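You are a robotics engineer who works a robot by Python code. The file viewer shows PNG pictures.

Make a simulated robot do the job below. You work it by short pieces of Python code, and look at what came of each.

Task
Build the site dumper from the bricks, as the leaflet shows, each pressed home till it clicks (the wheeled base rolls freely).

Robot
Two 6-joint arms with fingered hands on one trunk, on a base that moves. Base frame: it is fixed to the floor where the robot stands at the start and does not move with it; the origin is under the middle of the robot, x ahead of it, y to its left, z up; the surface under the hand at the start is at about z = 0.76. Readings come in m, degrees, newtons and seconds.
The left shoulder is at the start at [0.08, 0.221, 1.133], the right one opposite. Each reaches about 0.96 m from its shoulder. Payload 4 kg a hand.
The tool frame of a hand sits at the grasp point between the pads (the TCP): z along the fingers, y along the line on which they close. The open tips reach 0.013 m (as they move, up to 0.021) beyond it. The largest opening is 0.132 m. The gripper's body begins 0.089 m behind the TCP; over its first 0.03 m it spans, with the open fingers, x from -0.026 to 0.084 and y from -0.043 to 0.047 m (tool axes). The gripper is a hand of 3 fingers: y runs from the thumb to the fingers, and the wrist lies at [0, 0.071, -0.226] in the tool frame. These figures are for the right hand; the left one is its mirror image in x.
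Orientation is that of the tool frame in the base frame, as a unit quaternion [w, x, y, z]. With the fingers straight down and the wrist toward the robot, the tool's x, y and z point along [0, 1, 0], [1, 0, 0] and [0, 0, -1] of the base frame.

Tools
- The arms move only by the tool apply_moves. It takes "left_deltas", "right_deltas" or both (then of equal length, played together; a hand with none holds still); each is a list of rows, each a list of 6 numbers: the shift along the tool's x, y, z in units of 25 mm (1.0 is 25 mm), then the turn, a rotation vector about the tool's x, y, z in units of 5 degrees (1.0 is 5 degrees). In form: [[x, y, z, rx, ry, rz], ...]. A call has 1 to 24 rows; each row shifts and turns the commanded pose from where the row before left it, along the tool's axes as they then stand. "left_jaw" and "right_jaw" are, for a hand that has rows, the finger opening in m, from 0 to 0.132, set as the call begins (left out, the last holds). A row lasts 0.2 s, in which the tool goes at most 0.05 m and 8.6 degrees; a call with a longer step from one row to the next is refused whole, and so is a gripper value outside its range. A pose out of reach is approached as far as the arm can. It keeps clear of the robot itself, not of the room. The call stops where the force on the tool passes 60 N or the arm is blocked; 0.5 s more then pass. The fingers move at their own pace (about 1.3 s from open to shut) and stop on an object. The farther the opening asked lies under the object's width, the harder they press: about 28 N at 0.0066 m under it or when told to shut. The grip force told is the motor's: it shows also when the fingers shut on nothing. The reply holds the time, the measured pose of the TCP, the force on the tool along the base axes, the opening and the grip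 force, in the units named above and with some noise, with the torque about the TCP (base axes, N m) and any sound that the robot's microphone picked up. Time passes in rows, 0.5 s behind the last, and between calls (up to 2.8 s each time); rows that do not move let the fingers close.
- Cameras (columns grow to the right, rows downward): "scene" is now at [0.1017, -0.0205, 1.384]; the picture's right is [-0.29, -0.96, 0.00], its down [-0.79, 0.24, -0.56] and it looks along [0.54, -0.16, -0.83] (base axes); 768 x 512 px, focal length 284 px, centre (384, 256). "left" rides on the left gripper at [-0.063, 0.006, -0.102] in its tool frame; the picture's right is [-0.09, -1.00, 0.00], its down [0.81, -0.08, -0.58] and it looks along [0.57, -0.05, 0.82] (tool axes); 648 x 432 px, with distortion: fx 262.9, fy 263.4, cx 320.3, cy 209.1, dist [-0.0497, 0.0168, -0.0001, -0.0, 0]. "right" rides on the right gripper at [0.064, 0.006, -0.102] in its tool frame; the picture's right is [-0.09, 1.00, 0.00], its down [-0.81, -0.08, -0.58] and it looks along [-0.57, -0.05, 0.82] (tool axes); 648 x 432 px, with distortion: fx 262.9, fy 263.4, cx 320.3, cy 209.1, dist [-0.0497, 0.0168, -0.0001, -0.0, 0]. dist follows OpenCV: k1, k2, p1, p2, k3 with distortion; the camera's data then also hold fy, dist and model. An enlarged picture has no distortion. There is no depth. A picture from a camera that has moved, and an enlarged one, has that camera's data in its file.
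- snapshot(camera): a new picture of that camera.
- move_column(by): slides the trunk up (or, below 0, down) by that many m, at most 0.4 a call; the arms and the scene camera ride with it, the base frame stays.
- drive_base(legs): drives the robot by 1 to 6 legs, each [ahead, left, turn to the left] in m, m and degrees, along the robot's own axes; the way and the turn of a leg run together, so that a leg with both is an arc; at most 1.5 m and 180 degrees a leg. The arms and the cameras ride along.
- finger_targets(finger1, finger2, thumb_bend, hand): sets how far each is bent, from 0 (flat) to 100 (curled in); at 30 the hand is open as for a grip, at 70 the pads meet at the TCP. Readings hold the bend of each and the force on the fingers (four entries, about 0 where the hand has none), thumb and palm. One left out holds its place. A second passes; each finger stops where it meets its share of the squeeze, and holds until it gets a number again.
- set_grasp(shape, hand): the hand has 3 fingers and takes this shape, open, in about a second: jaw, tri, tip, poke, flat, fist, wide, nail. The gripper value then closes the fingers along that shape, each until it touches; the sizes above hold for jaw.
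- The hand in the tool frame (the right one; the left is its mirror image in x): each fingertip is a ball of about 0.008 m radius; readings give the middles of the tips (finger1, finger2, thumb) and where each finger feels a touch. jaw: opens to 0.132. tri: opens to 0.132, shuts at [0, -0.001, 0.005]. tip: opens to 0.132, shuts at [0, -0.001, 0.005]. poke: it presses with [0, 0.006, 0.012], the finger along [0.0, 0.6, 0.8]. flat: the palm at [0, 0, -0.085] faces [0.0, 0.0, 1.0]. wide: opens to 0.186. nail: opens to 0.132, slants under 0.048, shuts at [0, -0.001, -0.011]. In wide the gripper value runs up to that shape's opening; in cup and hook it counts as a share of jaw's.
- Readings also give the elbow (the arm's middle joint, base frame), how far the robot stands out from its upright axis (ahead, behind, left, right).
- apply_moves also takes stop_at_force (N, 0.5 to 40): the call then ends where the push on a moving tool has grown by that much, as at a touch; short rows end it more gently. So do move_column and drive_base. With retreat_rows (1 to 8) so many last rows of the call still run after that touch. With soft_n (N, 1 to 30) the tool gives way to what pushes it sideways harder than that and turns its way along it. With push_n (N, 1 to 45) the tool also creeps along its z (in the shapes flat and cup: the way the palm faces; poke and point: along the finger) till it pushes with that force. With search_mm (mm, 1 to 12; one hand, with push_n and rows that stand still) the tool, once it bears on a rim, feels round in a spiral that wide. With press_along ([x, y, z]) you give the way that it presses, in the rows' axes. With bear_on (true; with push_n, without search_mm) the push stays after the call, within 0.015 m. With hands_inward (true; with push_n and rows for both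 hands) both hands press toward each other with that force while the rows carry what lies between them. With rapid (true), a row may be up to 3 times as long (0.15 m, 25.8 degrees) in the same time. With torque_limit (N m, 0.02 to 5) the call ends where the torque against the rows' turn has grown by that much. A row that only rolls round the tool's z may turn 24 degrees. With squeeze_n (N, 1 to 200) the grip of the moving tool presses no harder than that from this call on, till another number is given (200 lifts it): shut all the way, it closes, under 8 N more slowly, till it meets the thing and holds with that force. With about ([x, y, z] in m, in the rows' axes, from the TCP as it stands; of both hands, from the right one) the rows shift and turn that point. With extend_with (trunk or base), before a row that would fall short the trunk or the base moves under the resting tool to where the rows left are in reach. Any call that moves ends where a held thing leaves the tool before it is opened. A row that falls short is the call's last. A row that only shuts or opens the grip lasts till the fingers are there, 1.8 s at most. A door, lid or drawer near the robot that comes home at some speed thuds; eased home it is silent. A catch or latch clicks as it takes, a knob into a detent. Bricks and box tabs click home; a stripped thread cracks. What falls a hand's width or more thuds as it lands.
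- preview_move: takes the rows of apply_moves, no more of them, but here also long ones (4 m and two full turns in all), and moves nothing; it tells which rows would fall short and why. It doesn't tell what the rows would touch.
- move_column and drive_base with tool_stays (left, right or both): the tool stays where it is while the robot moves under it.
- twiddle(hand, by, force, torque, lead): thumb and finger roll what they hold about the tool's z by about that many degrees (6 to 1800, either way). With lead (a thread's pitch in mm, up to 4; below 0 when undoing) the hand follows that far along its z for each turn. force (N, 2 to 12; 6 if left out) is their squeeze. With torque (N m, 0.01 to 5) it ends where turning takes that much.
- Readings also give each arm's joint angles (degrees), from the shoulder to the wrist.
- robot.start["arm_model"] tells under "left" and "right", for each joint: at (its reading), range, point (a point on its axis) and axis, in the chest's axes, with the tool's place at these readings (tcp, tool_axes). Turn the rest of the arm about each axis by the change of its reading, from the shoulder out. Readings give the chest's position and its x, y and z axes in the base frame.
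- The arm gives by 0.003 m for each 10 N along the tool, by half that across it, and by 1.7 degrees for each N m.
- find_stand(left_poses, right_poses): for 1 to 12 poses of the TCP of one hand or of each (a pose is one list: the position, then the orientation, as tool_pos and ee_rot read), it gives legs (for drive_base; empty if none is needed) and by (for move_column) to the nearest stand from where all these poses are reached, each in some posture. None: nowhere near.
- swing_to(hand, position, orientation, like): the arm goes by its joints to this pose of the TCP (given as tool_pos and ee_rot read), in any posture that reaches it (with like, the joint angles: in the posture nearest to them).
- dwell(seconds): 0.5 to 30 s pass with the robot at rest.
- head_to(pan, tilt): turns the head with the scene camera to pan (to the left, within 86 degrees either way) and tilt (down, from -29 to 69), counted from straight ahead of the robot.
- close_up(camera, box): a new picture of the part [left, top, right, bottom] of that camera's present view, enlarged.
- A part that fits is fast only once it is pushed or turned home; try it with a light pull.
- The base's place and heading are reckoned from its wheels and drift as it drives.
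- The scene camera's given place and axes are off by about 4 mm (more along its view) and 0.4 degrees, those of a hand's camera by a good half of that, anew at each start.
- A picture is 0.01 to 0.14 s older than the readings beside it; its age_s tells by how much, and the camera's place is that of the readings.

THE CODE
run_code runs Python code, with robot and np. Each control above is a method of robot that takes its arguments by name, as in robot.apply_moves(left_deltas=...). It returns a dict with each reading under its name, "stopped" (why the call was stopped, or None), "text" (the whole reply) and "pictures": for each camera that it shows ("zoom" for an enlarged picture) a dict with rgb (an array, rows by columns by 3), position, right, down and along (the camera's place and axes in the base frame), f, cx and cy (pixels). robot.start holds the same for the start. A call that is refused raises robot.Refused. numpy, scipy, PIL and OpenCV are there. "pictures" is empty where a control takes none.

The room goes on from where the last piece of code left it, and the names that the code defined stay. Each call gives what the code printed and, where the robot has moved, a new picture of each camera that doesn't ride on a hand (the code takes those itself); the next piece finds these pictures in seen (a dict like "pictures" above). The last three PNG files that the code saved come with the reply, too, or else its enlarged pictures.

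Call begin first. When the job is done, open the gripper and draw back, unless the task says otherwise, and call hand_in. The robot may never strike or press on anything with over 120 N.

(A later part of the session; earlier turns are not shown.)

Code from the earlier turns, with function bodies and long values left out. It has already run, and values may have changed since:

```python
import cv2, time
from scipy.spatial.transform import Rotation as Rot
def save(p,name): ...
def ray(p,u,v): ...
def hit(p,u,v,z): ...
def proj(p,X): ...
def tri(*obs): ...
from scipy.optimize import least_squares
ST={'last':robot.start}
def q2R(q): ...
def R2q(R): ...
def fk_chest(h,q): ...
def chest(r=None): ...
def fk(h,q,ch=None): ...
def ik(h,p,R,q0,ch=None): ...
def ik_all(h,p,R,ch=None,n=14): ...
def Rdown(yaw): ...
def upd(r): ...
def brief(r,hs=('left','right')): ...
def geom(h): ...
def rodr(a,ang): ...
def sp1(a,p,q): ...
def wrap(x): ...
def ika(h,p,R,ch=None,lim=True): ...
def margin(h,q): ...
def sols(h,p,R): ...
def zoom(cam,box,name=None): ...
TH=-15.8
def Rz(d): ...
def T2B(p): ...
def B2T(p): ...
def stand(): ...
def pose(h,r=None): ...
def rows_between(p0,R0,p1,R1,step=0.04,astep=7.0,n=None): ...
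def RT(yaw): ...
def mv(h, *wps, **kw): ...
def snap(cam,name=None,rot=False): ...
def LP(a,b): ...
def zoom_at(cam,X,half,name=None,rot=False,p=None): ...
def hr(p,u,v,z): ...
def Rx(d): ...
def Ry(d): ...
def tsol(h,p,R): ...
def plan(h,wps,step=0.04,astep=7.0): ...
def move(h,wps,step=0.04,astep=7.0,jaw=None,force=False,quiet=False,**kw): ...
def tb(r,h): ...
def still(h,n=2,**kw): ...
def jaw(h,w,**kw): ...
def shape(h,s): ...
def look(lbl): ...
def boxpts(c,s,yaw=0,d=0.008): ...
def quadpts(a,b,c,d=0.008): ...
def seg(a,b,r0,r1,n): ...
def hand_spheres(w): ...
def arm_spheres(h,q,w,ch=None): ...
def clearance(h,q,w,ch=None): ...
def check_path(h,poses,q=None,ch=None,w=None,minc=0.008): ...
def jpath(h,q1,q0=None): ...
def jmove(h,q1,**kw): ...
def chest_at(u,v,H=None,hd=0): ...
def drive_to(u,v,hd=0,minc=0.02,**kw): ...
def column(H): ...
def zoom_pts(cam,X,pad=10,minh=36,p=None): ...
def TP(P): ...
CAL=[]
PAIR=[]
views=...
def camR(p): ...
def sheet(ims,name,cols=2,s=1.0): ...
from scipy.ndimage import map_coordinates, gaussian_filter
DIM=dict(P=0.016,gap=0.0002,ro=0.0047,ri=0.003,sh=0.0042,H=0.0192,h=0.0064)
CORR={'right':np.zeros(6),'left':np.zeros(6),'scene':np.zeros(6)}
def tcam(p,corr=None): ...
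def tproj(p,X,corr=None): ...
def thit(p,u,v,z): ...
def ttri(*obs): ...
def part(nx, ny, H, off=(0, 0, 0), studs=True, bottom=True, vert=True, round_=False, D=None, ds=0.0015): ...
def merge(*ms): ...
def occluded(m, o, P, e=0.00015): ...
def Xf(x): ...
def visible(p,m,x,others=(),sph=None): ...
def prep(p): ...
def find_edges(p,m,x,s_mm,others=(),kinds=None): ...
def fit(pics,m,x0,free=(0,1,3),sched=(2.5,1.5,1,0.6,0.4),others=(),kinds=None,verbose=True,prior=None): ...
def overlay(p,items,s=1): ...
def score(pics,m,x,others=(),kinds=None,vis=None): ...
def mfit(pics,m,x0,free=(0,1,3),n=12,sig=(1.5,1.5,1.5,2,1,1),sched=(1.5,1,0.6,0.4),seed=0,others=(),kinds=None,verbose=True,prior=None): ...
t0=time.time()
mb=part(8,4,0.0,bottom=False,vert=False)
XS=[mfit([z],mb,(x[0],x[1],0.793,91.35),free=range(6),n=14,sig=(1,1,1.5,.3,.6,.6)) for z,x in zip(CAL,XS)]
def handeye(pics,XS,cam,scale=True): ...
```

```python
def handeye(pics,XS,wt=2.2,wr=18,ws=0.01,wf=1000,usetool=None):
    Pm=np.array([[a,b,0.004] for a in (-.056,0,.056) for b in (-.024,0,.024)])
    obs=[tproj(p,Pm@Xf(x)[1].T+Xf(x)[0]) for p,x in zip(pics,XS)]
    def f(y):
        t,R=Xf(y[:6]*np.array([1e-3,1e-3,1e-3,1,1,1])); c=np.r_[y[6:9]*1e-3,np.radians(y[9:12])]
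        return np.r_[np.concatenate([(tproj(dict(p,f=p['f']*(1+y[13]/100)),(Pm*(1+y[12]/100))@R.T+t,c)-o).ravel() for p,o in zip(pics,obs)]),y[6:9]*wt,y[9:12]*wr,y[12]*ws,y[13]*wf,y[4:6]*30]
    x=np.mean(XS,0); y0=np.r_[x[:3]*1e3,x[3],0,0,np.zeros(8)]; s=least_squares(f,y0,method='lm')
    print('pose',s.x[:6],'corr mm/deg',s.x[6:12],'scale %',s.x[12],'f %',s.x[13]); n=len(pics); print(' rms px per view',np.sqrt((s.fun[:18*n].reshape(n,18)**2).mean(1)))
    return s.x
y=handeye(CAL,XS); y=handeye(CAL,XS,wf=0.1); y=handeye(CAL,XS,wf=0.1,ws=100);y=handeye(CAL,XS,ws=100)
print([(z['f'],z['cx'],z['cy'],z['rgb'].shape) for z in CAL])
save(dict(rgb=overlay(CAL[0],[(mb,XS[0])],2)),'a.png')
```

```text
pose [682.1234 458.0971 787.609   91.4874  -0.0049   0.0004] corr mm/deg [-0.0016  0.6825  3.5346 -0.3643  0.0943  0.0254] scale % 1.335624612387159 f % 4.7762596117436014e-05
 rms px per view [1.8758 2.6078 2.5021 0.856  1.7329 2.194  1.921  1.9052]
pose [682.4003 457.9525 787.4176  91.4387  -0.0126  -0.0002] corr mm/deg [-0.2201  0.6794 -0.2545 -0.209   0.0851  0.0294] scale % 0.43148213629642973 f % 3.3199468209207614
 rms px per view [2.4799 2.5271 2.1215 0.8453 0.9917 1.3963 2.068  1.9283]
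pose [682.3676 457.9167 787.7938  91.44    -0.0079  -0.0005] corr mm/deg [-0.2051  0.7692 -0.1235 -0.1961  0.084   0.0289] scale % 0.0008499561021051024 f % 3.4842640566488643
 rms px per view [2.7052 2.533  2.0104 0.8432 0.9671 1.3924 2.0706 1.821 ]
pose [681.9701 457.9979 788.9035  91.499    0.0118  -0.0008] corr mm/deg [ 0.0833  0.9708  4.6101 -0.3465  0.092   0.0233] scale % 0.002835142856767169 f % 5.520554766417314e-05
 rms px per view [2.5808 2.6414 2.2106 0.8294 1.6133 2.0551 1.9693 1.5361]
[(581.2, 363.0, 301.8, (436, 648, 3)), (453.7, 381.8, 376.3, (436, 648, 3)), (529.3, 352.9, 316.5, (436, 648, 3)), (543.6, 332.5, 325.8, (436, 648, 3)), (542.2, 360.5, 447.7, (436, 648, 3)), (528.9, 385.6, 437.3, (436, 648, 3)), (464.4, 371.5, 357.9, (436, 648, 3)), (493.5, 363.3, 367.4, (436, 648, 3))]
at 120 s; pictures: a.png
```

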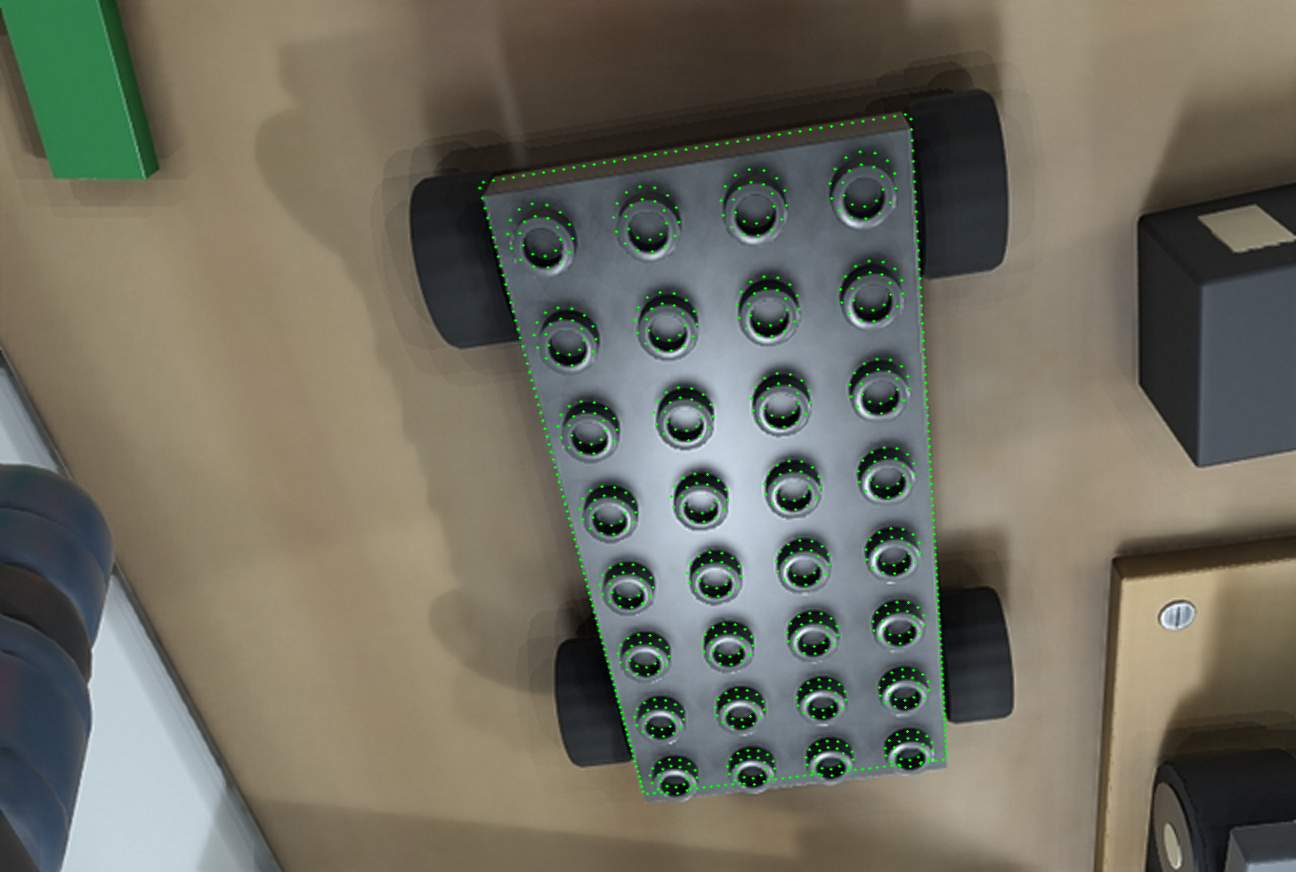

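```python
def part(nx,ny,H,off=(0,0,0),studs=True,bottom=True,vert=True,round_=False,D=None,ds=0.0015):
    D=D or DIM; a=nx*D['P']/2-D['gap']/2; b=ny*D['P']/2-D['gap']/2; P=[];T=[];K=[]; off=np.array(off,float)
    def line(p,q,k):
        p=np.array(p);q=np.array(q); n=max(3,int(round(np.linalg.norm(q-p)/ds/2))*2)
        for t in (np.arange(n)+.5)/n: P.append(p+(q-p)*t);T.append((q-p)/np.linalg.norm(q-p));K.append(k)
    def ring(x,y,z,r,k,n=16):
        for t in (np.arange(n)+.5)*2*np.pi/n: P.append((x+r*np.cos(t),y+r*np.sin(t),z));T.append((-np.sin(t),np.cos(t),0));K.append(k)
    cs=[(-a,-b),(a,-b),(a,b),(-a,b)]; cyl=[]; box=[]
    if round_:
        ring(0,0,H,a,0,36); ring(0,0,0,a,2,36); cyl.append((off[0],off[1],off[2],off[2]+H,a))
    else:
        for i in range(4):
            p,q=cs[i],cs[(i+1)%4]; line((*p,H),(*q,H),0)
            if vert: line((*p,0),(*p,H),1)
            if bottom: line((*p,0),(*q,0),2)
        box.append((off+[-a,-b,0],off+[a,b,H]))
    if studs:
        for i in range(nx):
            for j in range(ny):
                x=(i-(nx-1)/2)*D['P'];y=(j-(ny-1)/2)*D['P']; ring(x,y,H+D['sh'],D['ro'],3); ring(x,y,H+D['sh'],D['ri'],4,12); ring(x,y,H,D['ro'],5); cyl.append((x+off[0],y+off[1],off[2]+H-0.001,off[2]+H+D['sh'],D['ro']))
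    return dict(P=np.array(P,float)+off,T=np.array(T,float),K=np.array(K),box=box,cyl=cyl)
mb=part(8,4,0.0064,off=(0,0,-0.0064))
X1=[mfit([z],mb,(x[0],x[1]+0.0005,0.7935,91.35),free=(0,1,2,3),n=16,sig=(1,1.5,1.5,.2,.6,.6),sched=(1.2,.8,.5)) for z,x in zip(CAL,XS)]
X1=[fit([z],mb,x,free=range(6),sched=(.6,.4,.3)) for z,x in zip(CAL,X1)]
y=handeye(CAL,X1); y=handeye(CAL,X1,wf=0.1)
save(dict(rgb=overlay(CAL[0],[(mb,X1[0])],2)),'a.png')
```

```text
mfit [0.6823 0.4543 0.7916] [91.52  0.    0.  ] score 0.551
mfit [0.6809 0.4546 0.7941] [91.55  0.    0.  ] score 0.560
mfit [0.6793 0.4548 0.793 ] [91.46  0.    0.  ] score 0.562
mfit [0.6782 0.4551 0.7925] [91.43  0.    0.  ] score 0.552
mfit [0.6766 0.454  0.7922] [91.49  0.    0.  ] score 0.558
mfit [0.6827 0.4532 0.7916] [91.42  0.    0.  ] score 0.552
mfit [0.6806 0.4543 0.794 ] [91.47  0.    0.  ] score 0.545
mfit [0.6811 0.4537 0.7923] [91.39  0.    0.  ] score 0.572
fit [0.6822 0.4544 0.7915] [91.52  0.02 -0.12] n [1432] med mm 0.114
fit [0.6809 0.4546 0.7942] [91.54 -0.17  0.09] n [1453] med mm 0.122
fit [0.6793 0.4547 0.7932] [91.43 -0.13  0.33] n [1554] med mm 0.132
fit [0.6781 0.4551 0.7927] [91.27 -0.53  0.44] n [1523] med mm 0.122
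fit [0.6764 0.4539 0.7926] [91.33 -0.58  0.58] n [1533] med mm 0.120
fit [0.6827 0.4532 0.7917] [91.42 -0.01  0.06] n [1427] med mm 0.111
fit [0.6806 0.4543 0.794 ] [91.45 -0.55 -0.1 ] n [1425] med mm 0.098
fit [0.681  0.4536 0.7926] [91.31 -0.33  0.65] n [1548] med mm 0.143
pose [680.7127 458.5504 790.8629  91.4914   0.0046   0.0033] corr mm/deg [ 1.0004  1.5088  3.4887 -0.3069  0.1463  0.0307] scale % 0.28867640336838396 f % 3.99250989289149e-05
 rms px per view [1.1753 2.0278 1.5649 0.9324 1.7551 1.7268 1.6165 1.2052]
pose [680.9505 458.4287 790.683   91.4504  -0.0021   0.0029] corr mm/deg [ 0.8082  1.5129  0.2839 -0.1771  0.1393  0.0341] scale % -0.4375630339956335 f % 2.7967492067915387
 rms px per view [1.4934 2.0497 1.2666 0.8543 1.1107 1.595  1.7407 1.3112]
at 120 s; pictures: a.png
```

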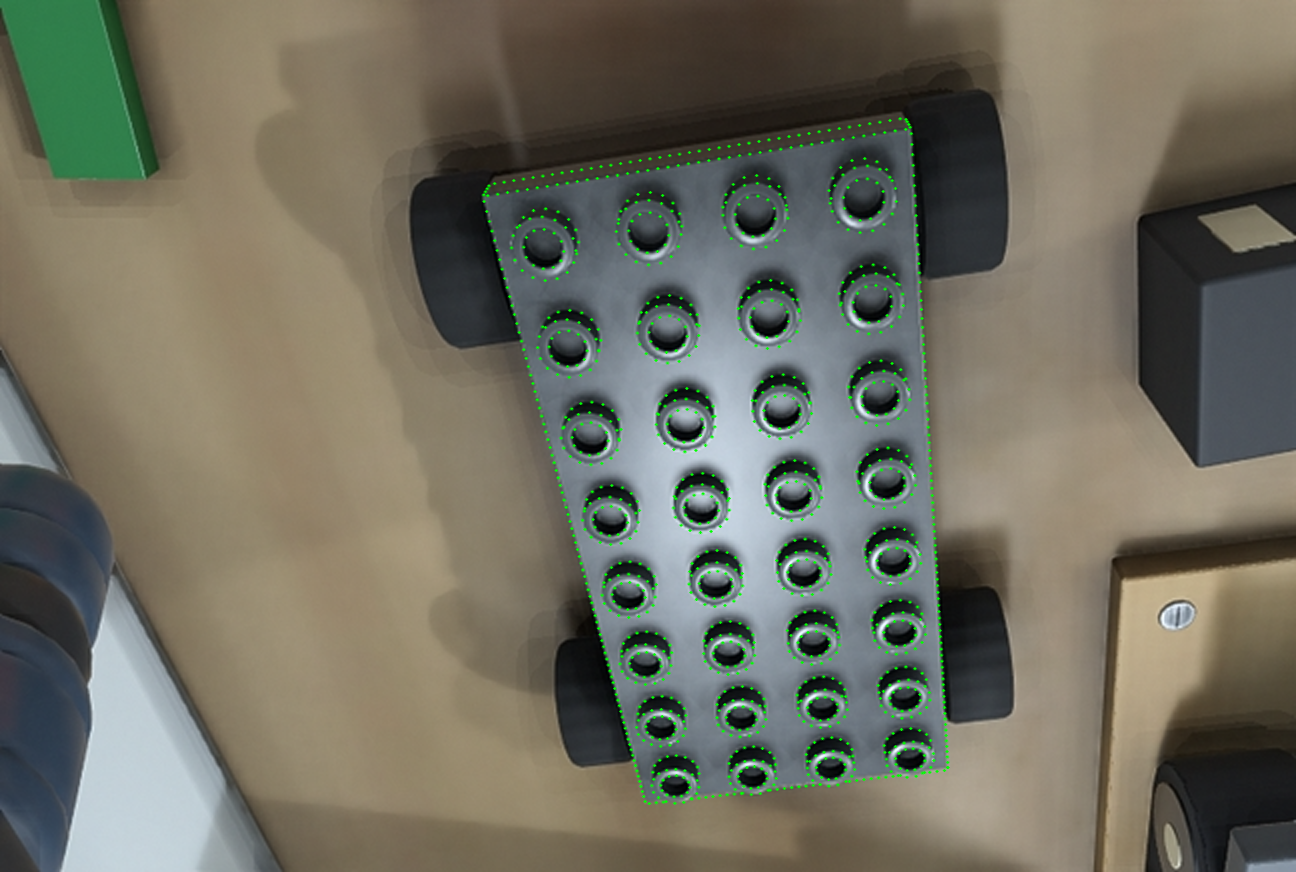

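```python
Rtc=Rot.from_matrix([R.T@camR(z) for (p,R),z,J in PAIR]).mean().as_matrix(); ptc=np.mean([R.T@(z['position']-p) for (p,R),z,J in PAIR],0)
Rtf=Rot.from_matrix([fk('right',J)[1].T@camR(z) for _,z,J in PAIR]).mean().as_matrix(); ptf=np.mean([fk('right',J)[1].T@(z['position']-fk('right',J)[0]) for _,z,J in PAIR],0)
print(ptc)
def withpose(z,p,R,pt,Rt):
    Rc=R@Rt; return dict(z,position=p+R@pt,right=Rc[:,0],down=Rc[:,1],along=Rc[:,2])
def reexpress(z,z2,x):
    o,R=tcam(z);o2,R2=tcam(z2); t,Ro=Xf(x); t2=o2+R2@R.T@(t-o); Rn=R2@R.T@Ro; return R2x(t2,Rn)
def R2x(t,R):
    zz=R[:,2]; ax=np.cross([0,0,1],zz); s=np.linalg.norm(ax); rv=ax/s*np.arctan2(s,zz[2]) if s>1e-9 else np.zeros(3)
    Ry_=Rot.from_rotvec(rv).as_matrix().T@R; return np.r_[t,np.degrees(np.arctan2(Ry_[1,0],Ry_[0,0])),np.degrees(rv[:2])]
for nm,Z in [('cam',CAL),('tool',[withpose(z,p,R,ptc,Rtc) for (p,R),z,J in PAIR]),('fk',[withpose(z,*fk('right',J)[:2],ptf,Rtf) for _,z,J in PAIR]),('cmd',[withpose(z,T2B(w[:3]),w[3],ptc,Rtc) for w,z in zip(views,CAL)])]:
    print(nm); X2=[reexpress(z,z2,x) for z,z2,x in zip(CAL,Z,X1)]; y=handeye(Z,X2,ws=100,wt=1)
    if nm=='cam': ycam=y
CORR['right']=np.r_[ycam[6:9]*1e-3,np.radians(ycam[9:12])]
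X3=[]
for z,x in zip(CAL,X1):
    o,R=tcam(z,np.zeros(6));o2,R2=tcam(z); t,Ro=Xf(x); X3.append(R2x(o2+R2@R.T@(t-o),R2@R.T@Ro))
print(np.array(X3))
```

```text
[ 0.0641  0.0066 -0.1016]
cam
pose [680.7316 458.6818 790.3704  91.4803  -0.0043   0.004 ] corr mm/deg [ 1.1665  1.5588  4.6768 -0.2008  0.1152  0.0289] scale % -0.0009889612785273399 f % 1.6349365047765656e-05
 rms px per view [1.1965 2.1727 1.4119 1.0378 1.4195 1.5023 1.7788 1.3167]
tool
pose [681.4757 458.2636 789.9178  91.4327  -0.0005   0.0039] corr mm/deg [ 0.197   1.7062  4.7871 -0.0769  0.1415  0.1004] scale % 0.0007223277378561385 f % 1.052245984696103e-05
 rms px per view [1.2754 1.1241 0.9565 2.6384 2.4809 1.1616 1.2132 1.8503]
fk
pose [679.3924 460.1756 792.5236  91.3081  -0.0065   0.0042] corr mm/deg [ 2.8482  3.6452  3.4106 -0.1395  0.0508  0.1856] scale % -0.0009719247563846691 f % 8.536991293779073e-06
 rms px per view [1.419  0.2483 1.0578 1.2515 1.0612 1.4309 0.5879 0.4322]
cmd
pose [684.0494 458.4537 788.8009  91.3505  -0.0276   0.0033] corr mm/deg [-1.4039  0.7132  7.3883 -0.3196 -0.1012  0.0338] scale % -0.0054003009734397015 f % 2.6448693294832264e-05
 rms px per view [4.1916 1.8833 1.276  4.2143 4.286  5.0094 2.3835 1.6906]
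[[ 0.6812  0.4591  0.789  91.559   0.233  -0.0332]
 [ 0.68    0.4593  0.7915 91.5811  0.0439  0.1732]
 [ 0.6807  0.4594  0.7907 91.477   0.0987  0.3074]
 [ 0.6813  0.4587  0.7901 91.3172 -0.3299  0.3219]
 [ 0.6798  0.4583  0.7909 91.3905 -0.3798  0.4722]
 [ 0.6815  0.4586  0.79   91.4849  0.1989  0.1357]
 [ 0.6798  0.4585  0.7904 91.4711 -0.3341 -0.0234]
 [ 0.6813  0.4584  0.7897 91.3927 -0.1215  0.703 ]]
at 120 s; pictures: none, as the robot has not moved
```

```python
XB=np.array([0.6807,0.4587,0.790,91.4,0,0])
def yawmap(h,p,u,v,H,Rf=lambda y:RT(y)):
    ch=chest_at(u,v,H); s=''
    for yaw in range(0,360,15):
        so=[q for q in ika(h,T2B(p),Rf(yaw),ch) if q[5]<0]
        s+=('%3d/%-3d'%(margin(h,so[0]),so[0][1]) if so else '   .   ')+' '
    print(h,u,v,H,s)
print(' '*22+' '.join('%4d   '%y for y in range(0,360,15)))
for u,v,H in [(-0.05,0.31,1.55),(-0.05,0.45,1.55),(-0.12,0.31,1.50),(-0.12,0.45,1.50),(-0.12,0.31,1.42)]:
    yawmap('right',(0.37,0.31,0.81),u,v,H)
r=mv('right',(0.55,0.36,0.95,160),(0.46,0.30,0.95,160))
r=drive_to(-0.12,0.40); r=column(1.48)
r=mv('right',(0.35,0.33,0.90,170))
r=upd(robot.dwell(seconds=0.5))
snap('right','a.png',rot=True)
zw=zoom_pts('right',TP([[0.357+a,0.31+b,0.78] for a in (-.03,.03) for b in (-.04,.04)])); save(zw,'b.png')
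zk=zoom_pts('right',TP([[0.305+a,0.431+b,0.77] for a in (-.03,.03) for b in (-.03,.03)])); save(zk,'c.png')
```

```text
0      15      30      45      60      75      90     105     120     135     150     165     180     195     210     225     240     255     270     285     300     315     330     345   
right -0.05 0.31 1.55  14/21   12/23   12/24   12/24   13/22   16/20   20/17   25/14   32/10   40/7    50/4    60/1    50/0    27/-1     .     17/-2   42/-1   61/0    53/3    44/6    35/9    28/13   22/16   17/19  
right -0.05 0.45 1.55   6/11    5/11    6/11    8/10   12/8    17/6    24/3    32/0    41/-2   51/-5   58/-7   45/-9   20/-10    .     26/-10  49/-9   58/-7   49/-4   39/-1   30/1    22/4    16/6    11/8     8/10  
right -0.12 0.31 1.5  10/31    9/33    9/34    9/33   10/30   13/27   17/24   23/20   31/17   39/13   48/10   55/7    37/5    15/4      .     20/4    42/6    55/8    46/11   37/14   29/17   22/21   16/25   12/28  
right -0.12 0.45 1.5   1/20    0/21    1/20    4/19    8/16   14/14   21/11   29/8    38/5    47/2    53/0    34/-2   11/-3     .     24/-2   44/-1   52/1    42/3    33/6    24/9    17/12   11/15    6/18    2/19  
right -0.12 0.31 1.42    .       .       .       .       .       .      4/19   11/16   19/13   28/10   37/8    46/5    30/3    10/2      .     15/2    34/4    44/6    35/8    26/11   17/14    9/17    2/20     .    
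t=121.6 right T=[0.4616 0.2972 0.9488] yaw=160.2 z=[ 0.003  0.006 -1.   ] F=[0.4 0.2 0.4] M=[-0.01 -0.   -0.02] w=0.132 gf=0.0 J=[-20, -6, 0, 125, -24, -86, -146] ch=1.4186
stand (array([-0.1171,  0.4016]), 0.6000000000000014) None
chest 1.4804 None
t=126.5 right T=[0.3499 0.3289 0.9   ] yaw=170.0 z=[-0.003 -0.003 -1.   ] F=[-0.  -0.7 -0.1] M=[-0.03  0.01  0.02] w=0.132 gf=0.1 J=[-26, -4, 0, 104, -24, -68, -141] ch=1.4794
at 127 s; pictures: scene, a.png, b.png, c.png
```

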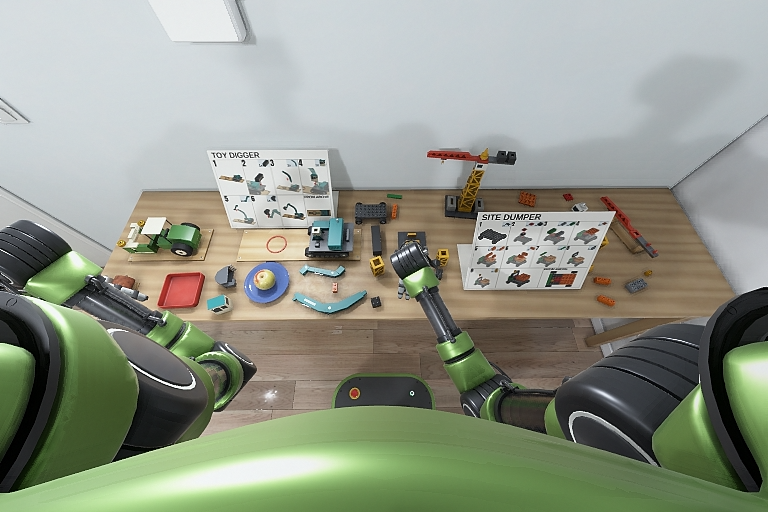

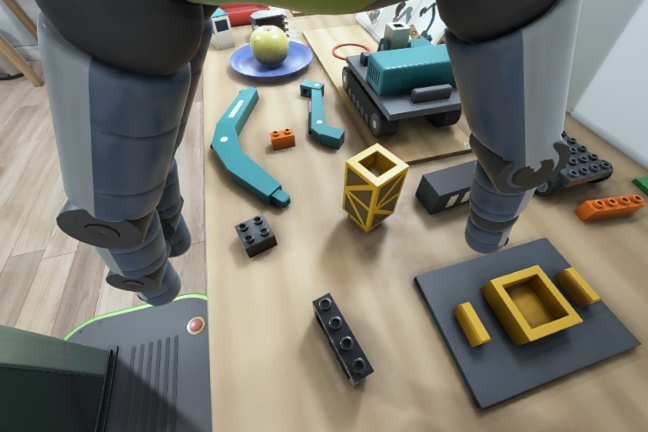

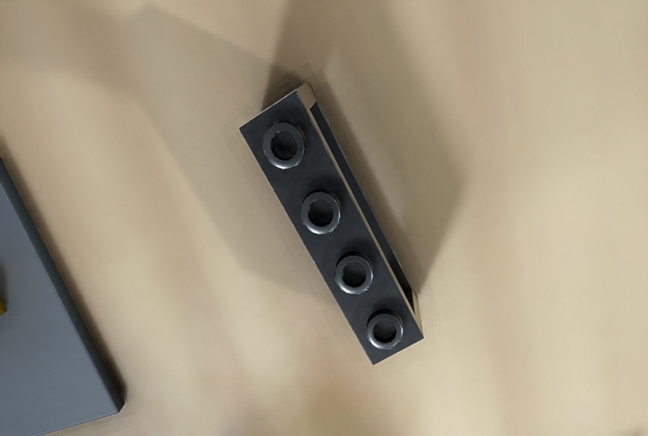

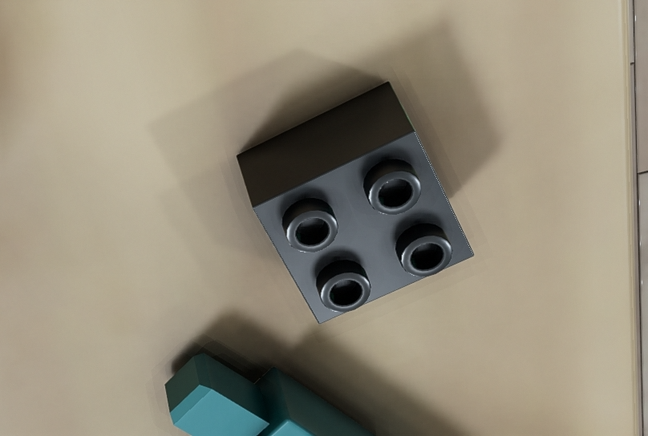

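```python
ZT=0.76
def init_top(p,corners,nx,ny,H,z=None):
    # corners: 4 top-face corners in order round the face
    Q=np.array([thit(p,u,v,(ZT if z is None else z)+H) for u,v in corners]); e1=(Q[1]-Q[0]+Q[2]-Q[3])/2; e2=(Q[3]-Q[0]+Q[2]-Q[1])/2
    if (np.linalg.norm(e1)<np.linalg.norm(e2))==(nx>ny) and nx!=ny: e1,e2=e2,e1
    print('sides',np.linalg.norm(e1).round(4),np.linalg.norm(e2).round(4))
    return np.r_[Q.mean(0)[:2],(ZT if z is None else z),np.degrees(np.arctan2(e1[1],e1[0]))%180,0,0]
xk0=init_top(zk,[(253,206),(414,130),(473,256),(320,323)],2,2,0.0192)
for H in (0.0182,0.0192,0.0202):
    m22=part(2,2,H); xk=mfit([zk],m22,xk0-[0,0,H-0.0192,0,0,0],free=(0,1,2,3),n=8,sig=(.7,.7,1,1,0,0))
m22=part(2,2,0.0192); xk=mfit([zk],m22,xk0,free=(0,1,2,3),n=8,sig=(.7,.7,1,1,0,0))
xw0=init_top(zw,[(239,127),(297,89),(423,337),(374,364)],4,1,0.0384)
mW=part(4,1,0.0384); xw=mfit([zw],mW,xw0,free=(0,1,2,3),n=10,sig=(.7,.7,1.5,1,0,0))
sheet([overlay(zk,[(m22,xk)]),overlay(zw,[(mW,xw)])],'a.png')
pr=snap('right'); pr['cam']='right'
for nm,uv,z in [('plate corner',(414,277),.765),('plate corner',(480,409),.765),('mast1 top',(377,162),.83),('mast1 foot',(367,232),.76),('edge',(210,300),.76),('edge',(212,420),.76),('boom tip',(283,200),.77)]:
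    print(nm,hr(pr,*uv,z))
```

```text
sides 0.0307 0.0311
mfit [0.2991 0.4331 0.7565] [16.01  0.    0.  ] score 0.580
mfit [0.2991 0.4329 0.7557] [15.99  0.    0.  ] score 0.606
mfit [0.2991 0.4333 0.7543] [16.02  0.    0.  ] score 0.582
mfit [0.2991 0.4329 0.7557] [15.99  0.    0.  ] score 0.606
sides 0.0626 0.015
mfit [0.3544 0.3109 0.7561] [103.5   0.    0. ] score 0.560
plate corner [0.4411 0.3426 0.765 ]
plate corner [0.4435 0.2325 0.765 ]
mast1 top [0.4287 0.4371 0.83  ]
mast1 foot [0.4165 0.4055 0.76  ]
edge [0.2492 0.3721 0.76  ]
edge [0.2483 0.2781 0.76  ]
boom tip [0.3356 0.4651 0.77  ]
at 127 s; pictures: a.png
```

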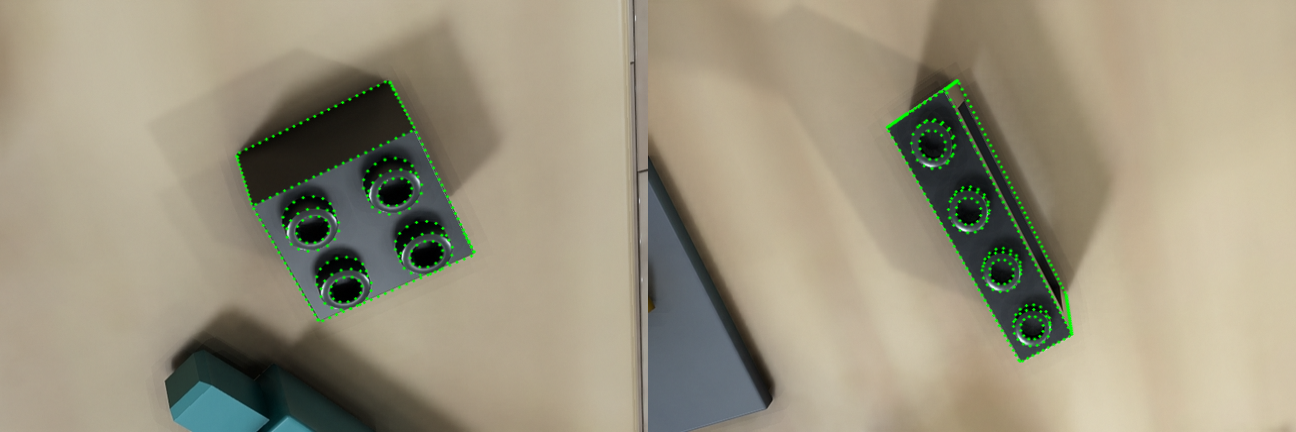

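```python
best=[]
for sh in (0.004,0.0043,0.0046,0.005):
  for ro in (0.0046,0.0048):
    D=dict(DIM,sh=sh,ro=ro); m=part(2,2,0.0192,D=D); x=fit([zk],m,xk,free=(0,1,2,3),sched=(.5,.3),verbose=False); print(sh,ro,round(score([zk],m,x),3),x[:4])
r=mv('right',(0.315,0.22,0.86,170),jaw=0.064)
r=mv('right',(0.315,0.22,0.785,170))
r=mv('right',(0.315,0.22,0.76,170),step=0.002,stop_at_force=2.0)
r=upd(robot.dwell(seconds=0.5)); tb(r,'right'); print(r['right_fingertips'],r['right_finger forces'])
p=snap('right'); p['cam']='right'; print('cam z - 0.1016:',p['position'][2]-0.1016)
print(r['text'])
r=mv('right',(0.315,0.22,0.86,170))
```

```text
0.004 0.0046 0.611 [ 0.2991  0.4329  0.7557 15.9955]
0.004 0.0048 0.606 [ 0.2991  0.4329  0.7557 15.9933]
0.0043 0.0046 0.61 [ 0.2991  0.4331  0.7553 16.0749]
0.0043 0.0048 0.606 [ 0.2991  0.4331  0.7553 16.0147]
0.0046 0.0046 0.587 [ 0.299   0.4333  0.755  16.1583]
0.0046 0.0048 0.595 [ 0.2991  0.4333  0.755  16.0149]
0.005 0.0046 0.533 [ 0.299   0.4333  0.755  16.2031]
0.005 0.0048 0.54 [ 0.2991  0.4329  0.7558 15.9964]
t=128.4 right T=[0.315  0.2189 0.8601] yaw=169.8 z=[-0.002  0.007 -1.   ] F=[-0.1 -0.7  0.4] M=[-0.02  0.02  0.01] w=0.0606 gf=0.0 J=[-9, -14, 0, 107, -15, -56, -156] ch=1.4794
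t=129.5 right T=[0.3147 0.2229 0.7851] yaw=169.7 z=[ 0.    -0.003 -1.   ] F=[ 1.1  0.3 -0.2] M=[-0.02 -0.02  0.01] w=0.0633 gf=0.0 J=[-10, -12, 0, 93, -20, -44, -149] ch=1.4788
t=131.6 right T=[0.3133 0.2218 0.7742] yaw=169.8 z=[-0.004 -0.004 -1.   ] F=[ 0.4 -0.3  2.1] M=[ 0.03  0.09 -0.01] w=0.0633 gf=0.0 J=[-10, -12, 0, 91, -20, -42, -149] ch=1.4788 STOP=stopped in row 8 (right hand): the force on the tool changed by as much as was asked; the commanded pose now lies on the row's line, as far along as the tool got >> stopped in row 8 (right hand): the force on the tool changed by as much as was asked; the commanded pose now lies on the row's line, as far along as the tool got
t=132.1 right T=[0.3133 0.2217 0.7745] yaw=170.4 z=[ 0.    -0.006 -1.   ] F=[-0.3  0.6  1.9] M=[ 0.03  0.06 -0.01] w=0.0638 gf=0.0 J=[-10, -12, 0, 91, -20, -42, -150] ch=1.4788
[[0.0117, 0.0403, 0.0057], [-0.0122, 0.0403, 0.0049], [-0.0003, -0.0398, 0.004]] [1.1, 0.7, 0.0, 0.0, 0.0, 0.0]
cam z - 0.1016: 0.7758999999999999
clock: 132.1
left_tool_pos: [0.4301, 0.9192, 1.1426]
left_ee_rot: [-0.016, 0.995, -0.101, 0.009]
left_contact_force: [-0.3, -0.1, -0.4]
left_mean force: [0.37, -0.11, 0.03]
left_moment: [-0.02, -0.03, 0.0]
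left_grip_width: 0.1319
left_grasp_force: 0.1
left_shape: jaw
left_bend: [30.0, 30.0, 30.0]
left_finger forces: [0.0, 0.1, 0.0, 0.0, 0.0, 0.0]
left_fingertips: [[-0.0123, 0.0735, 0.0047], [0.0119, 0.074, 0.005], [0.0001, -0.0748, 0.0032]]
left_joint angles: [54.9, 12.9, 0.0, 128.7, -25.1, -104.7, -155.4]
left_elbow: [0.2215, 0.6874, 1.1217]
right_tool_pos: [0.3618, 0.128, 0.7745]
right_ee_rot: [-0.002, -0.534, 0.845, -0.002]
right_contact_force: [-0.1, 0.6, 1.9]
right_mean force: [0.34, 0.52, 1.85]
right_moment: [0.05, 0.05, -0.01]
right_grip_width: 0.0638
right_grasp_force: 0.0
right_shape: jaw
right_bend: [51.0, 51.0, 50.0]
right_finger forces: [1.1, 0.7, 0.0, 0.0, 0.0, 0.0]
right_fingertips: [[0.0117, 0.0403, 0.0057], [-0.0122, 0.0403, 0.0049], [-0.0003, -0.0398, 0.004]]
right_touch: [[0.0089, 0.0409, 0.015], [-0.014, 0.0413, 0.015], -]
right_joint angles: [-9.9, -12.3, 0.0, 90.9, -19.6, -42.0, -149.7]
right_elbow: [-0.028, 0.1877, 1.1078]
trunk travel left (down, up): [-0.732, 0.108]
robot x, y, heading: [-0.0033, 0.4183, -15.2]
stands out: [0.507, 0.29, 0.685, 0.302]
chest position: [-0.0041, 0.4208, 1.4788]
chest axes: [[0.9646, -0.2638, -0.0012], [0.2638, 0.9646, -0.001], [0.0014, 0.0006, 1.0]]
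head pan, tilt: [0.0, 62.0]
t=133.3 right T=[0.316  0.2177 0.8579] yaw=169.7 z=[ 0.003  0.003 -1.   ] F=[-0.1 -0.7 -0.3] M=[-0.02 -0.02  0.01] w=0.0639 gf=0.1 J=[-9, -15, 0, 107, -15, -55, -156] ch=1.4788
at 133 s; pictures: scene
```

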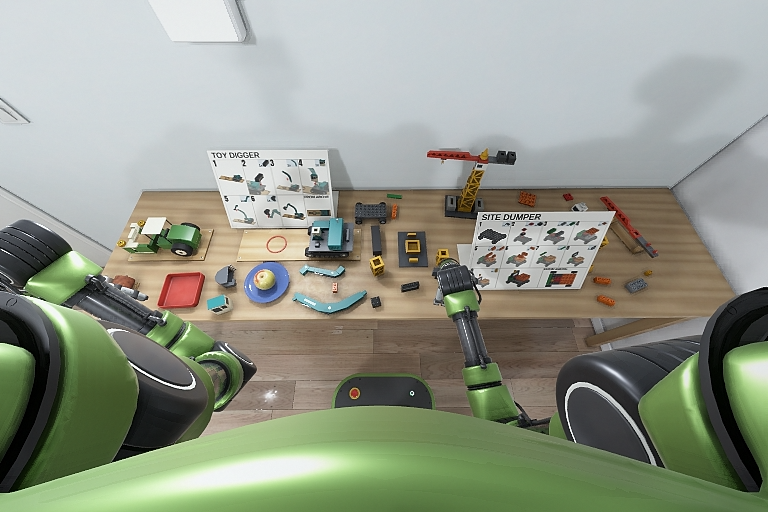

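```python
DIM.update(sh=0.0042,ro=0.0047)
CORR['right'][:3]=[0.001,0.0013,0.002]
HE={'right':(ptc,Rtc)}
Mx=np.diag([-1.,1,1]); HE['left']=(np.array([-0.0635,0.0062,-0.102]),Mx@Rtc@Mx)
pl=snap('left'); p_,R_=pose('left'); print(R_.T@(pl['position']-p_),np.degrees(Rot.from_matrix(HE['left'][1].T@R_.T@camR(pl)).as_rotvec()))
HELOG={'left':[],'right':[]}
def ortho(R):
    U,_,Vt=np.linalg.svd(R); return U@Vt
def blend(a,b,t):
    return a[0]+(b[0]-a[0])*t, a[1]@Rot.from_rotvec(Rot.from_matrix(a[1].T@b[1]).as_rotvec()*t).as_matrix()
def meas(h):
    a=pose(h); p=snap(h); R=ortho(camR(p))@HE[h][1].T; b=(np.array(p['position'])-R@HE[h][0],R)
    HELOG[h].append(np.r_[a[1].T@(p['position']-a[0]),Rot.from_matrix(a[1].T@ortho(camR(p))).as_rotvec()])
    return blend(a,b,0.5)
CMD={}
def cur(h):
    if h not in CMD: CMD[h]=meas(h)
    return CMD[h]
def apply(h,rows,**kw):
    p,R=cur(h); r=upd(robot.apply_moves(**{h+'_deltas':rows},**kw))
    for w in rows:
        p=p+R@np.array(w[:3])*0.025; R=R@Rot.from_rotvec(np.radians(np.array(w[3:])*5)).as_matrix()
    m=meas(h); d=np.linalg.norm(m[0]-p); F=np.linalg.norm(r[h+'_contact_force'])
    if r['stopped'] or 'push_n' in kw or 'soft_n' in kw or d>0.005 or 'out of reach' in r['text']: CMD[h]=m
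    elif F<3 and np.abs(rows).max()>0: CMD[h]=blend((p,R),m,0.35)
    else: CMD[h]=(p,R)
    return r
def plan(h,wps,step=0.04,astep=7.0):
    p0,R0=cur(h); rows=[];poses=[]
    for p1,R1 in wps:
        p1=np.array(p1,float); R1=R0 if R1 is None else R1
        a,b=rows_between(p0,R0,p1,R1,step,astep); rows+=a; poses+=b; p0,R0=p1,R1
    return rows,poses
def move(h,wps,step=0.04,astep=7.0,jaw=None,force=False,quiet=False,minc=0.008,**kw):
    rows,poses=plan(h,wps,step,astep)
    ok,info,q=check_path(h,poses,w=jaw,minc=minc)
    if not ok and not force: raise RuntimeError('path: '+info)
    for i in range(0,len(rows),24):
        pv=robot.preview_move(**{h+'_deltas':rows[i:i+24]})
        if 'fall short' in pv['text'] and not force: raise RuntimeError('preview: '+pv['text'])
        a={h+'_jaw':jaw} if (jaw is not None and i==0) else {}
        r=apply(h,rows[i:i+24],**a,**kw)
        if r['stopped']: break
    if not quiet or r['stopped']: tb(r,h)
    return r
def rel(h,d=(0,0,0),rv=(0,0,0),**kw):
    # shift (table frame, m) and turn about the TCP (table frame rotvec, deg)
    p,R=cur(h); return move(h,[(p+T2B(d),Rot.from_rotvec(np.radians(T2B(rv))).as_matrix()@R)],**kw)
def still(h,n=2,**kw): return apply(h,[[0]*6]*n,**kw)
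def jaw(h,w,**kw): return apply(h,[[0]*6],**{h+'_jaw':w},**kw)
_drive_to=drive_to; _column=column
def drive_to(*a,**k):
    r=_drive_to(*a,**k); CMD.clear(); return r
def column(H):
    r=_column(H); CMD.clear(); return r
def tb(r,h):
    p,R=pose(h,r); y=B2T(R[:,1]); zz=B2T(R[:,2])
    ex=[l for l in r['text'].split('\n') if not l.startswith(('left_','right_','clock','trunk travel','robot x','stands out','chest','head pan')) and 'joints allow' not in l]
    print(f"t={r['clock']} {h} T={B2T(p)} yaw={np.degrees(np.arctan2(y[1],y[0]))%360:.1f} z={np.round(zz,3)} F={np.round(B2T(r[h+'_contact_force']),1)} M={np.round(B2T(r[h+'_moment']),2)} w={r[h+'_grip_width']} gf={r[h+'_grasp_force']} J={np.round(r[h+'_joint angles']).astype(int).tolist()}"+(' >> '+' | '.join(ex) if ex else ''))
def fingers(h):
    r=ST['last']; print('  tips',r[h+'_fingertips'],'forces',r[h+'_finger forces'],'touch',r.get(h+'_touch'))
def finger_sph(h):
    r=ST['last']; p,R=pose(h); w=r[h+'_grip_width']; S=hand_spheres(w)[:29].copy(); S[:,3]+=0.0015
    tips=np.array(r[h+'_fingertips']); S=np.vstack([S,np.c_[tips,[0.0095]*3]])
    return np.c_[(S[:,:3]@R.T+p)@Rz(-TH).T,S[:,3]]
def corners(m,x):
    t,R=Xf(x); return m['P'][::5]@R.T+t
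def look(cam,*items,pad=8):
    z=zoom_pts(cam,TP(np.vstack([corners(m,x) for m,x in items])),pad); z['sph']=np.vstack([finger_sph('left'),finger_sph('right')]); return z
m22=part(2,2,0.0192); mW=part(4,1,0.0384); mb=part(8,4,0.0064,off=(0,0,-0.0064))
r=mv('right',(0.354,0.311,0.87,140),(0.354,0.311,0.84,103.5),jaw=0.09)
r=still('right')
z=look('right',(mW,xw)); xw=mfit([z],mW,np.r_[xw[:2],0.76,xw[3:]],free=(0,1,2,3),n=12,sig=(1.5,1.5,1.5,1,0,0)); save(dict(rgb=overlay(z,[(mW,xw)])),'a.png'); save(z,'b.png'); snap('right','c.png')
```

```text
[-0.0641  0.005  -0.102 ] [-0.0149  0.0176  0.0648]
t=136.1 right T=[0.356  0.3112 0.8405] yaw=103.5 z=[ 0.  0. -1.] F=[-0.2  0.2 -0.2] M=[0.04 0.02 0.  ] w=0.0894 gf=0.0 J=[-27, 7, 0, 82, -39, -98, -78]
mfit [0.3339 0.3125 0.7956] [110.4   0.    0. ] score 0.088
at 137 s; pictures: scene, a.png, b.png, c.png
```

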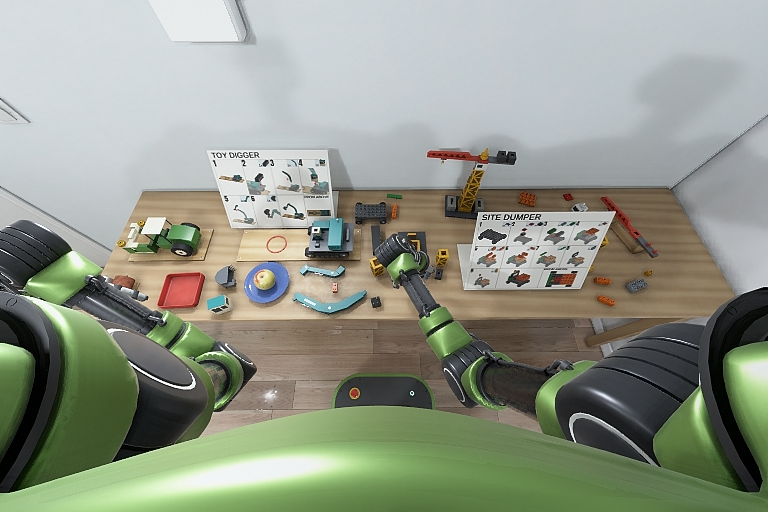

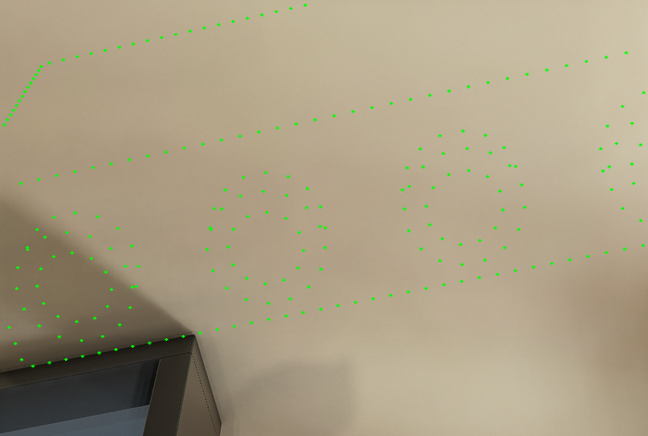

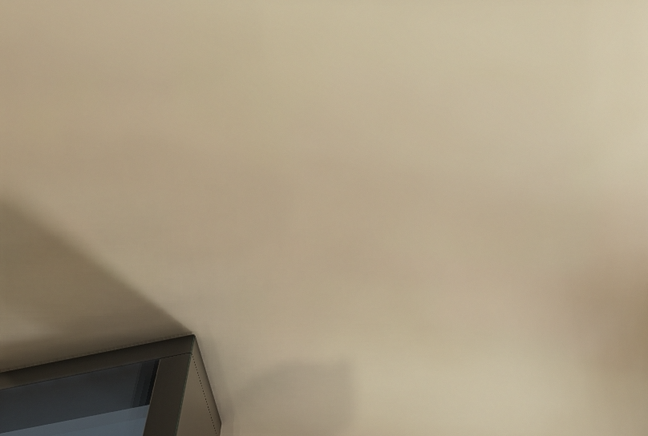

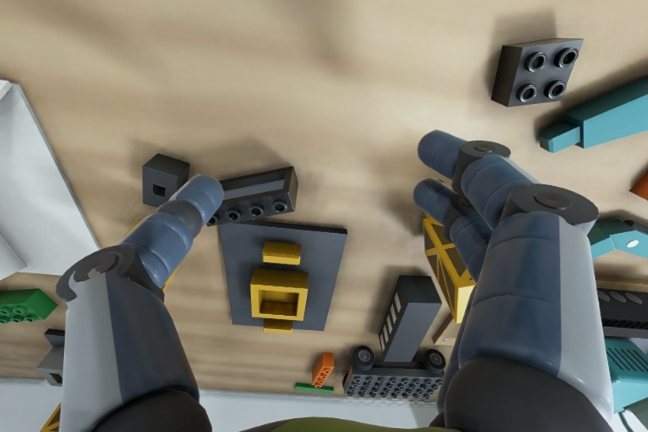

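```python
p=snap('right')
print(B2T(p['position']),B2T(p['along']))
for nm,uv,z in [('win bottom corner',(293,166),.76),('win top corner',(294,211),.798),('black top',(545,72),.779),('plate corner',(346,229),.765),('plate corner',(219,222),.765),('cube',(160,188),.785)]:
    print(nm,B2T(hit(p,*uv,z)))
zoom('right',[130,120,370,280],'a.png')
zoom('scene',[345,225,485,325],'b.png')
```

```text
[0.2922 0.3031 0.9414] [ 0.5685  0.0798 -0.8188]
win bottom corner [0.3818 0.2946 0.76  ]
win top corner [0.3959 0.2999 0.798 ]
black top [0.293  0.4311 0.779 ]
plate corner [0.4322 0.3453 0.765 ]
plate corner [0.4407 0.2364 0.765 ]
cube [0.3993 0.2047 0.785 ]
at 137 s; pictures: a.png, b.png
```

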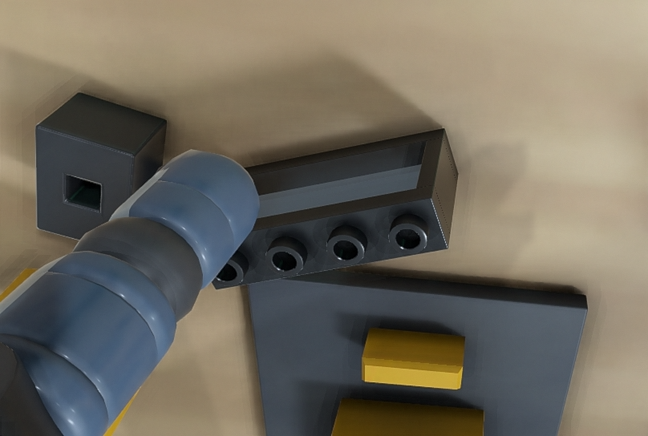

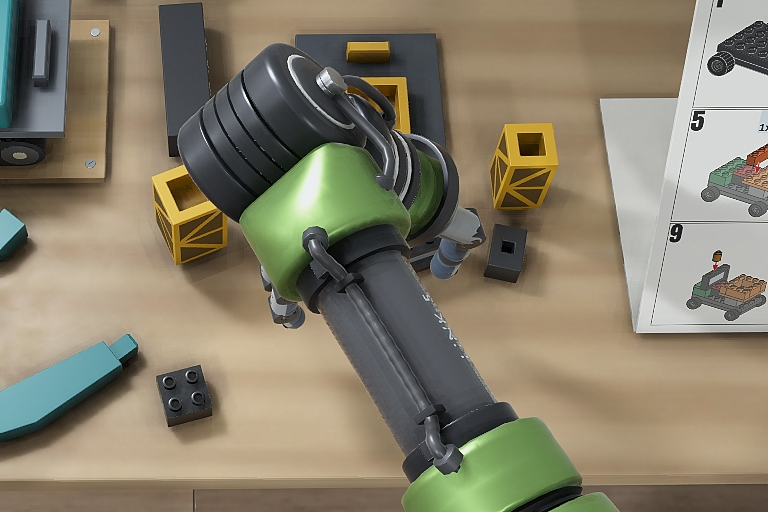

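```python
r=mv('right',(0.354,0.311,0.90,103.5))
r=mv('right',(0.385,0.27,0.88,150))
r=still('right')
xw=np.array([0.396,0.266,0.76,103.5,0,0])
z=look('right',(mW,xw),pad=25); save(z,'a.png'); snap('right','b.png',rot=True)
```

```text
t=137.7 right T=[0.3578 0.3146 0.8994] yaw=103.5 z=[ 0.  0. -1.] F=[ 0.6 -0.2 -0.9] M=[-0.01 -0.01  0.  ] w=0.0894 gf=0.0 J=[-28, 7, 0, 92, -40, -106, -85]
t=139.9 right T=[0.3835 0.2723 0.8815] yaw=150.0 z=[ 0.  0. -1.] F=[-0.6  0.6  0.2] M=[ 0.02 -0.04  0.01] w=0.0894 gf=0.1 J=[-18, 0, 0, 98, -31, -71, -128]
at 140 s; pictures: scene, a.png, b.png
```

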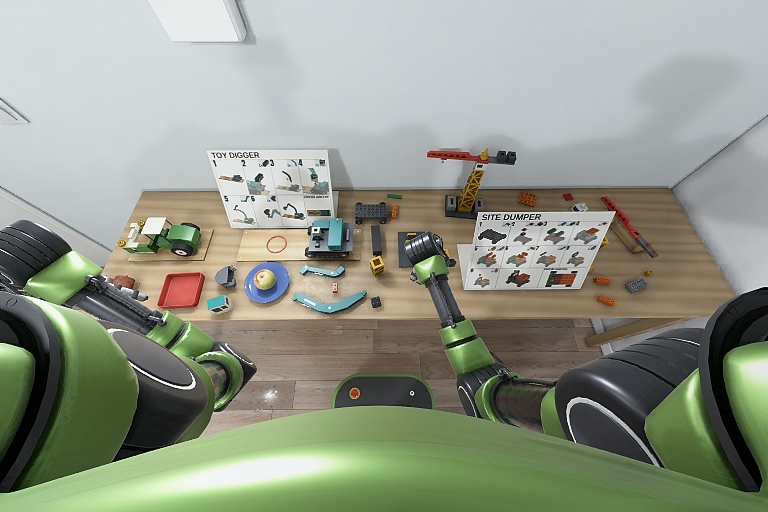

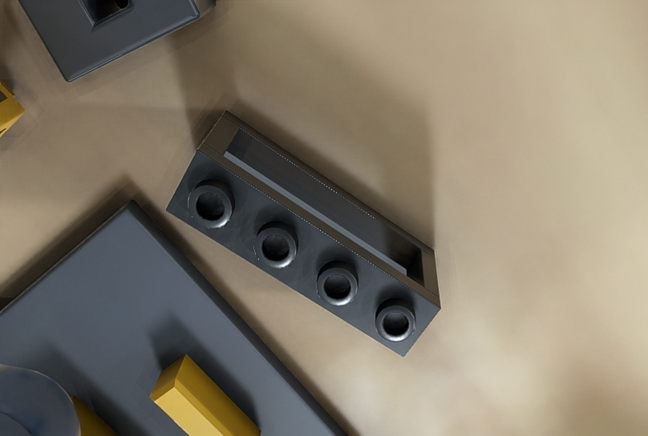

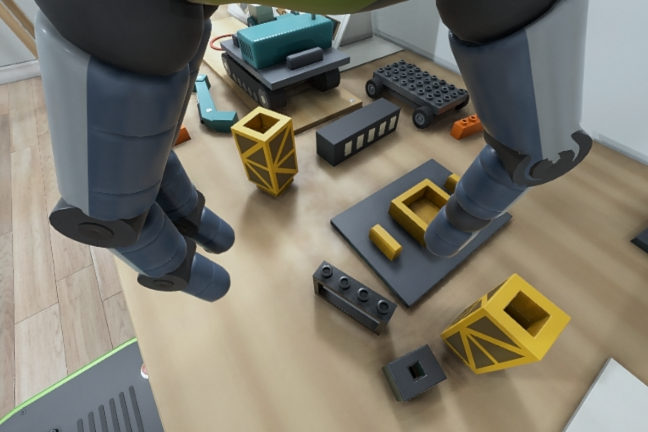

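```python
xw0=init_top(z,[(196,150),(440,307),(404,357),(166,208)],4,1,0.0384)
xw=mfit([z],mW,xw0,free=(0,1,2,3),n=10,sig=(.7,.7,1.5,1,0,0)); xw=mfit([z],mW,np.r_[xw[:2],0.76,xw[3:]],free=(0,1,3),n=4,sig=(.7,.7,1.5,1,0,0))
save(dict(rgb=overlay(z,[(mW,xw)])),'a.png')
p2=snap('right')
def rr(u,v): return 647-u,431-v
X,res=tri((p,159,191),(p2,*rr(414,371))); print('cube top',B2T(X),res)
X,res=tri((p,285,254),(p2,*rr(388,239))); print('yellow bit',B2T(X),res)
for uv in [(67,81),(204,16)]: print(thit(z,*uv,0.785))
```

```text
sides 0.0635 0.0151
mfit [0.4029 0.2686 0.7584] [110.4   0.    0. ] score 0.546
mfit [0.4025 0.2683 0.76  ] [110.17   0.     0.  ] score 0.538
cube top [0.406  0.1994 0.7789] [np.float64(0.00033598728793675603), np.float64(0.00033598728793670475)]
yellow bit [0.4743 0.2949 0.7608] [np.float64(1.73698092344624e-05), np.float64(1.7369809234533762e-05)]
[0.4237 0.2102 0.785 ]
[0.3911 0.2181 0.785 ]
at 140 s; pictures: a.png
```

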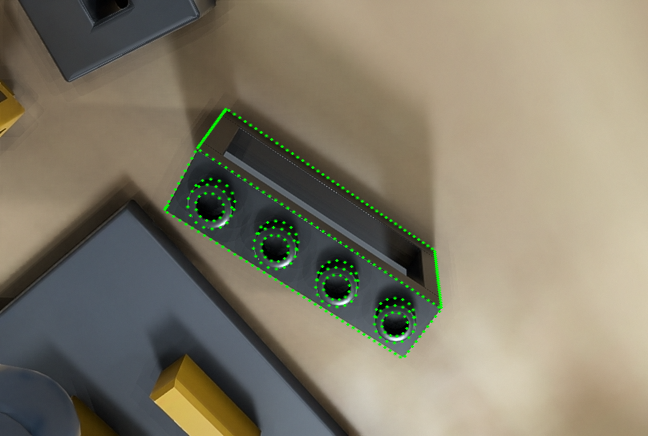

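```python
r=mv('right',(0.37,0.33,0.93,160))
r=drive_to(-0.10,0.24); r=column(1.52)
r=mv('right',(0.4025,0.268,0.92,190),(0.4025,0.268,0.85,200),jaw=0.045)
r=still('right')
def refit(h,m,x,z=0.76,pad=14,name='a.png',n=14,sg=3,others=()):
    p=look(h,(m,x),pad=pad); x=np.r_[x[:2],z,x[3],0,0]
    x=mfit([p],m,x,free=(0,1,3),n=n,sig=(sg,sg,0,1.5,0,0),sched=(2.5,1.5,1,.6,.4),others=others)
    if name: save(dict(rgb=overlay(p,[(m,x)]+list(others))),name)
    return x,p
xw,z=refit('right',mW,xw)
snap('right','b.png',rot=True)
```

```text
t=141.4 right T=[0.3673 0.3286 0.9311] yaw=159.9 z=[ 0.004 -0.004 -1.   ] F=[ 0.3 -0.  -0.6] M=[-0.02 -0.02 -0.02] w=0.0894 gf=0.1 J=[-26, 0, 0, 105, -29, -77, -134]
Traceback (most recent call last):
  File "code45", line 3, in <module>
    r=drive_to(-0.10,0.24); r=column(1.52)
  File "code41", line 54, in drive_to
    r=_drive_to(*a,**k); CMD.clear(); return r
  File "code27", line 10, in drive_to
    if c[1][0]<minc: raise RuntimeError(f'drive clearance {h} {t:.2f} {c}')
                     ^^^^^^^^^^^^^^^^^^^^^^^^^^^^^^^^^^^^^^^^^^^^^^^^^^^^^^
RuntimeError: drive clearance right 1.00 ('leaflet', (0.019, 'hand'))
at 141 s; pictures: scene
```

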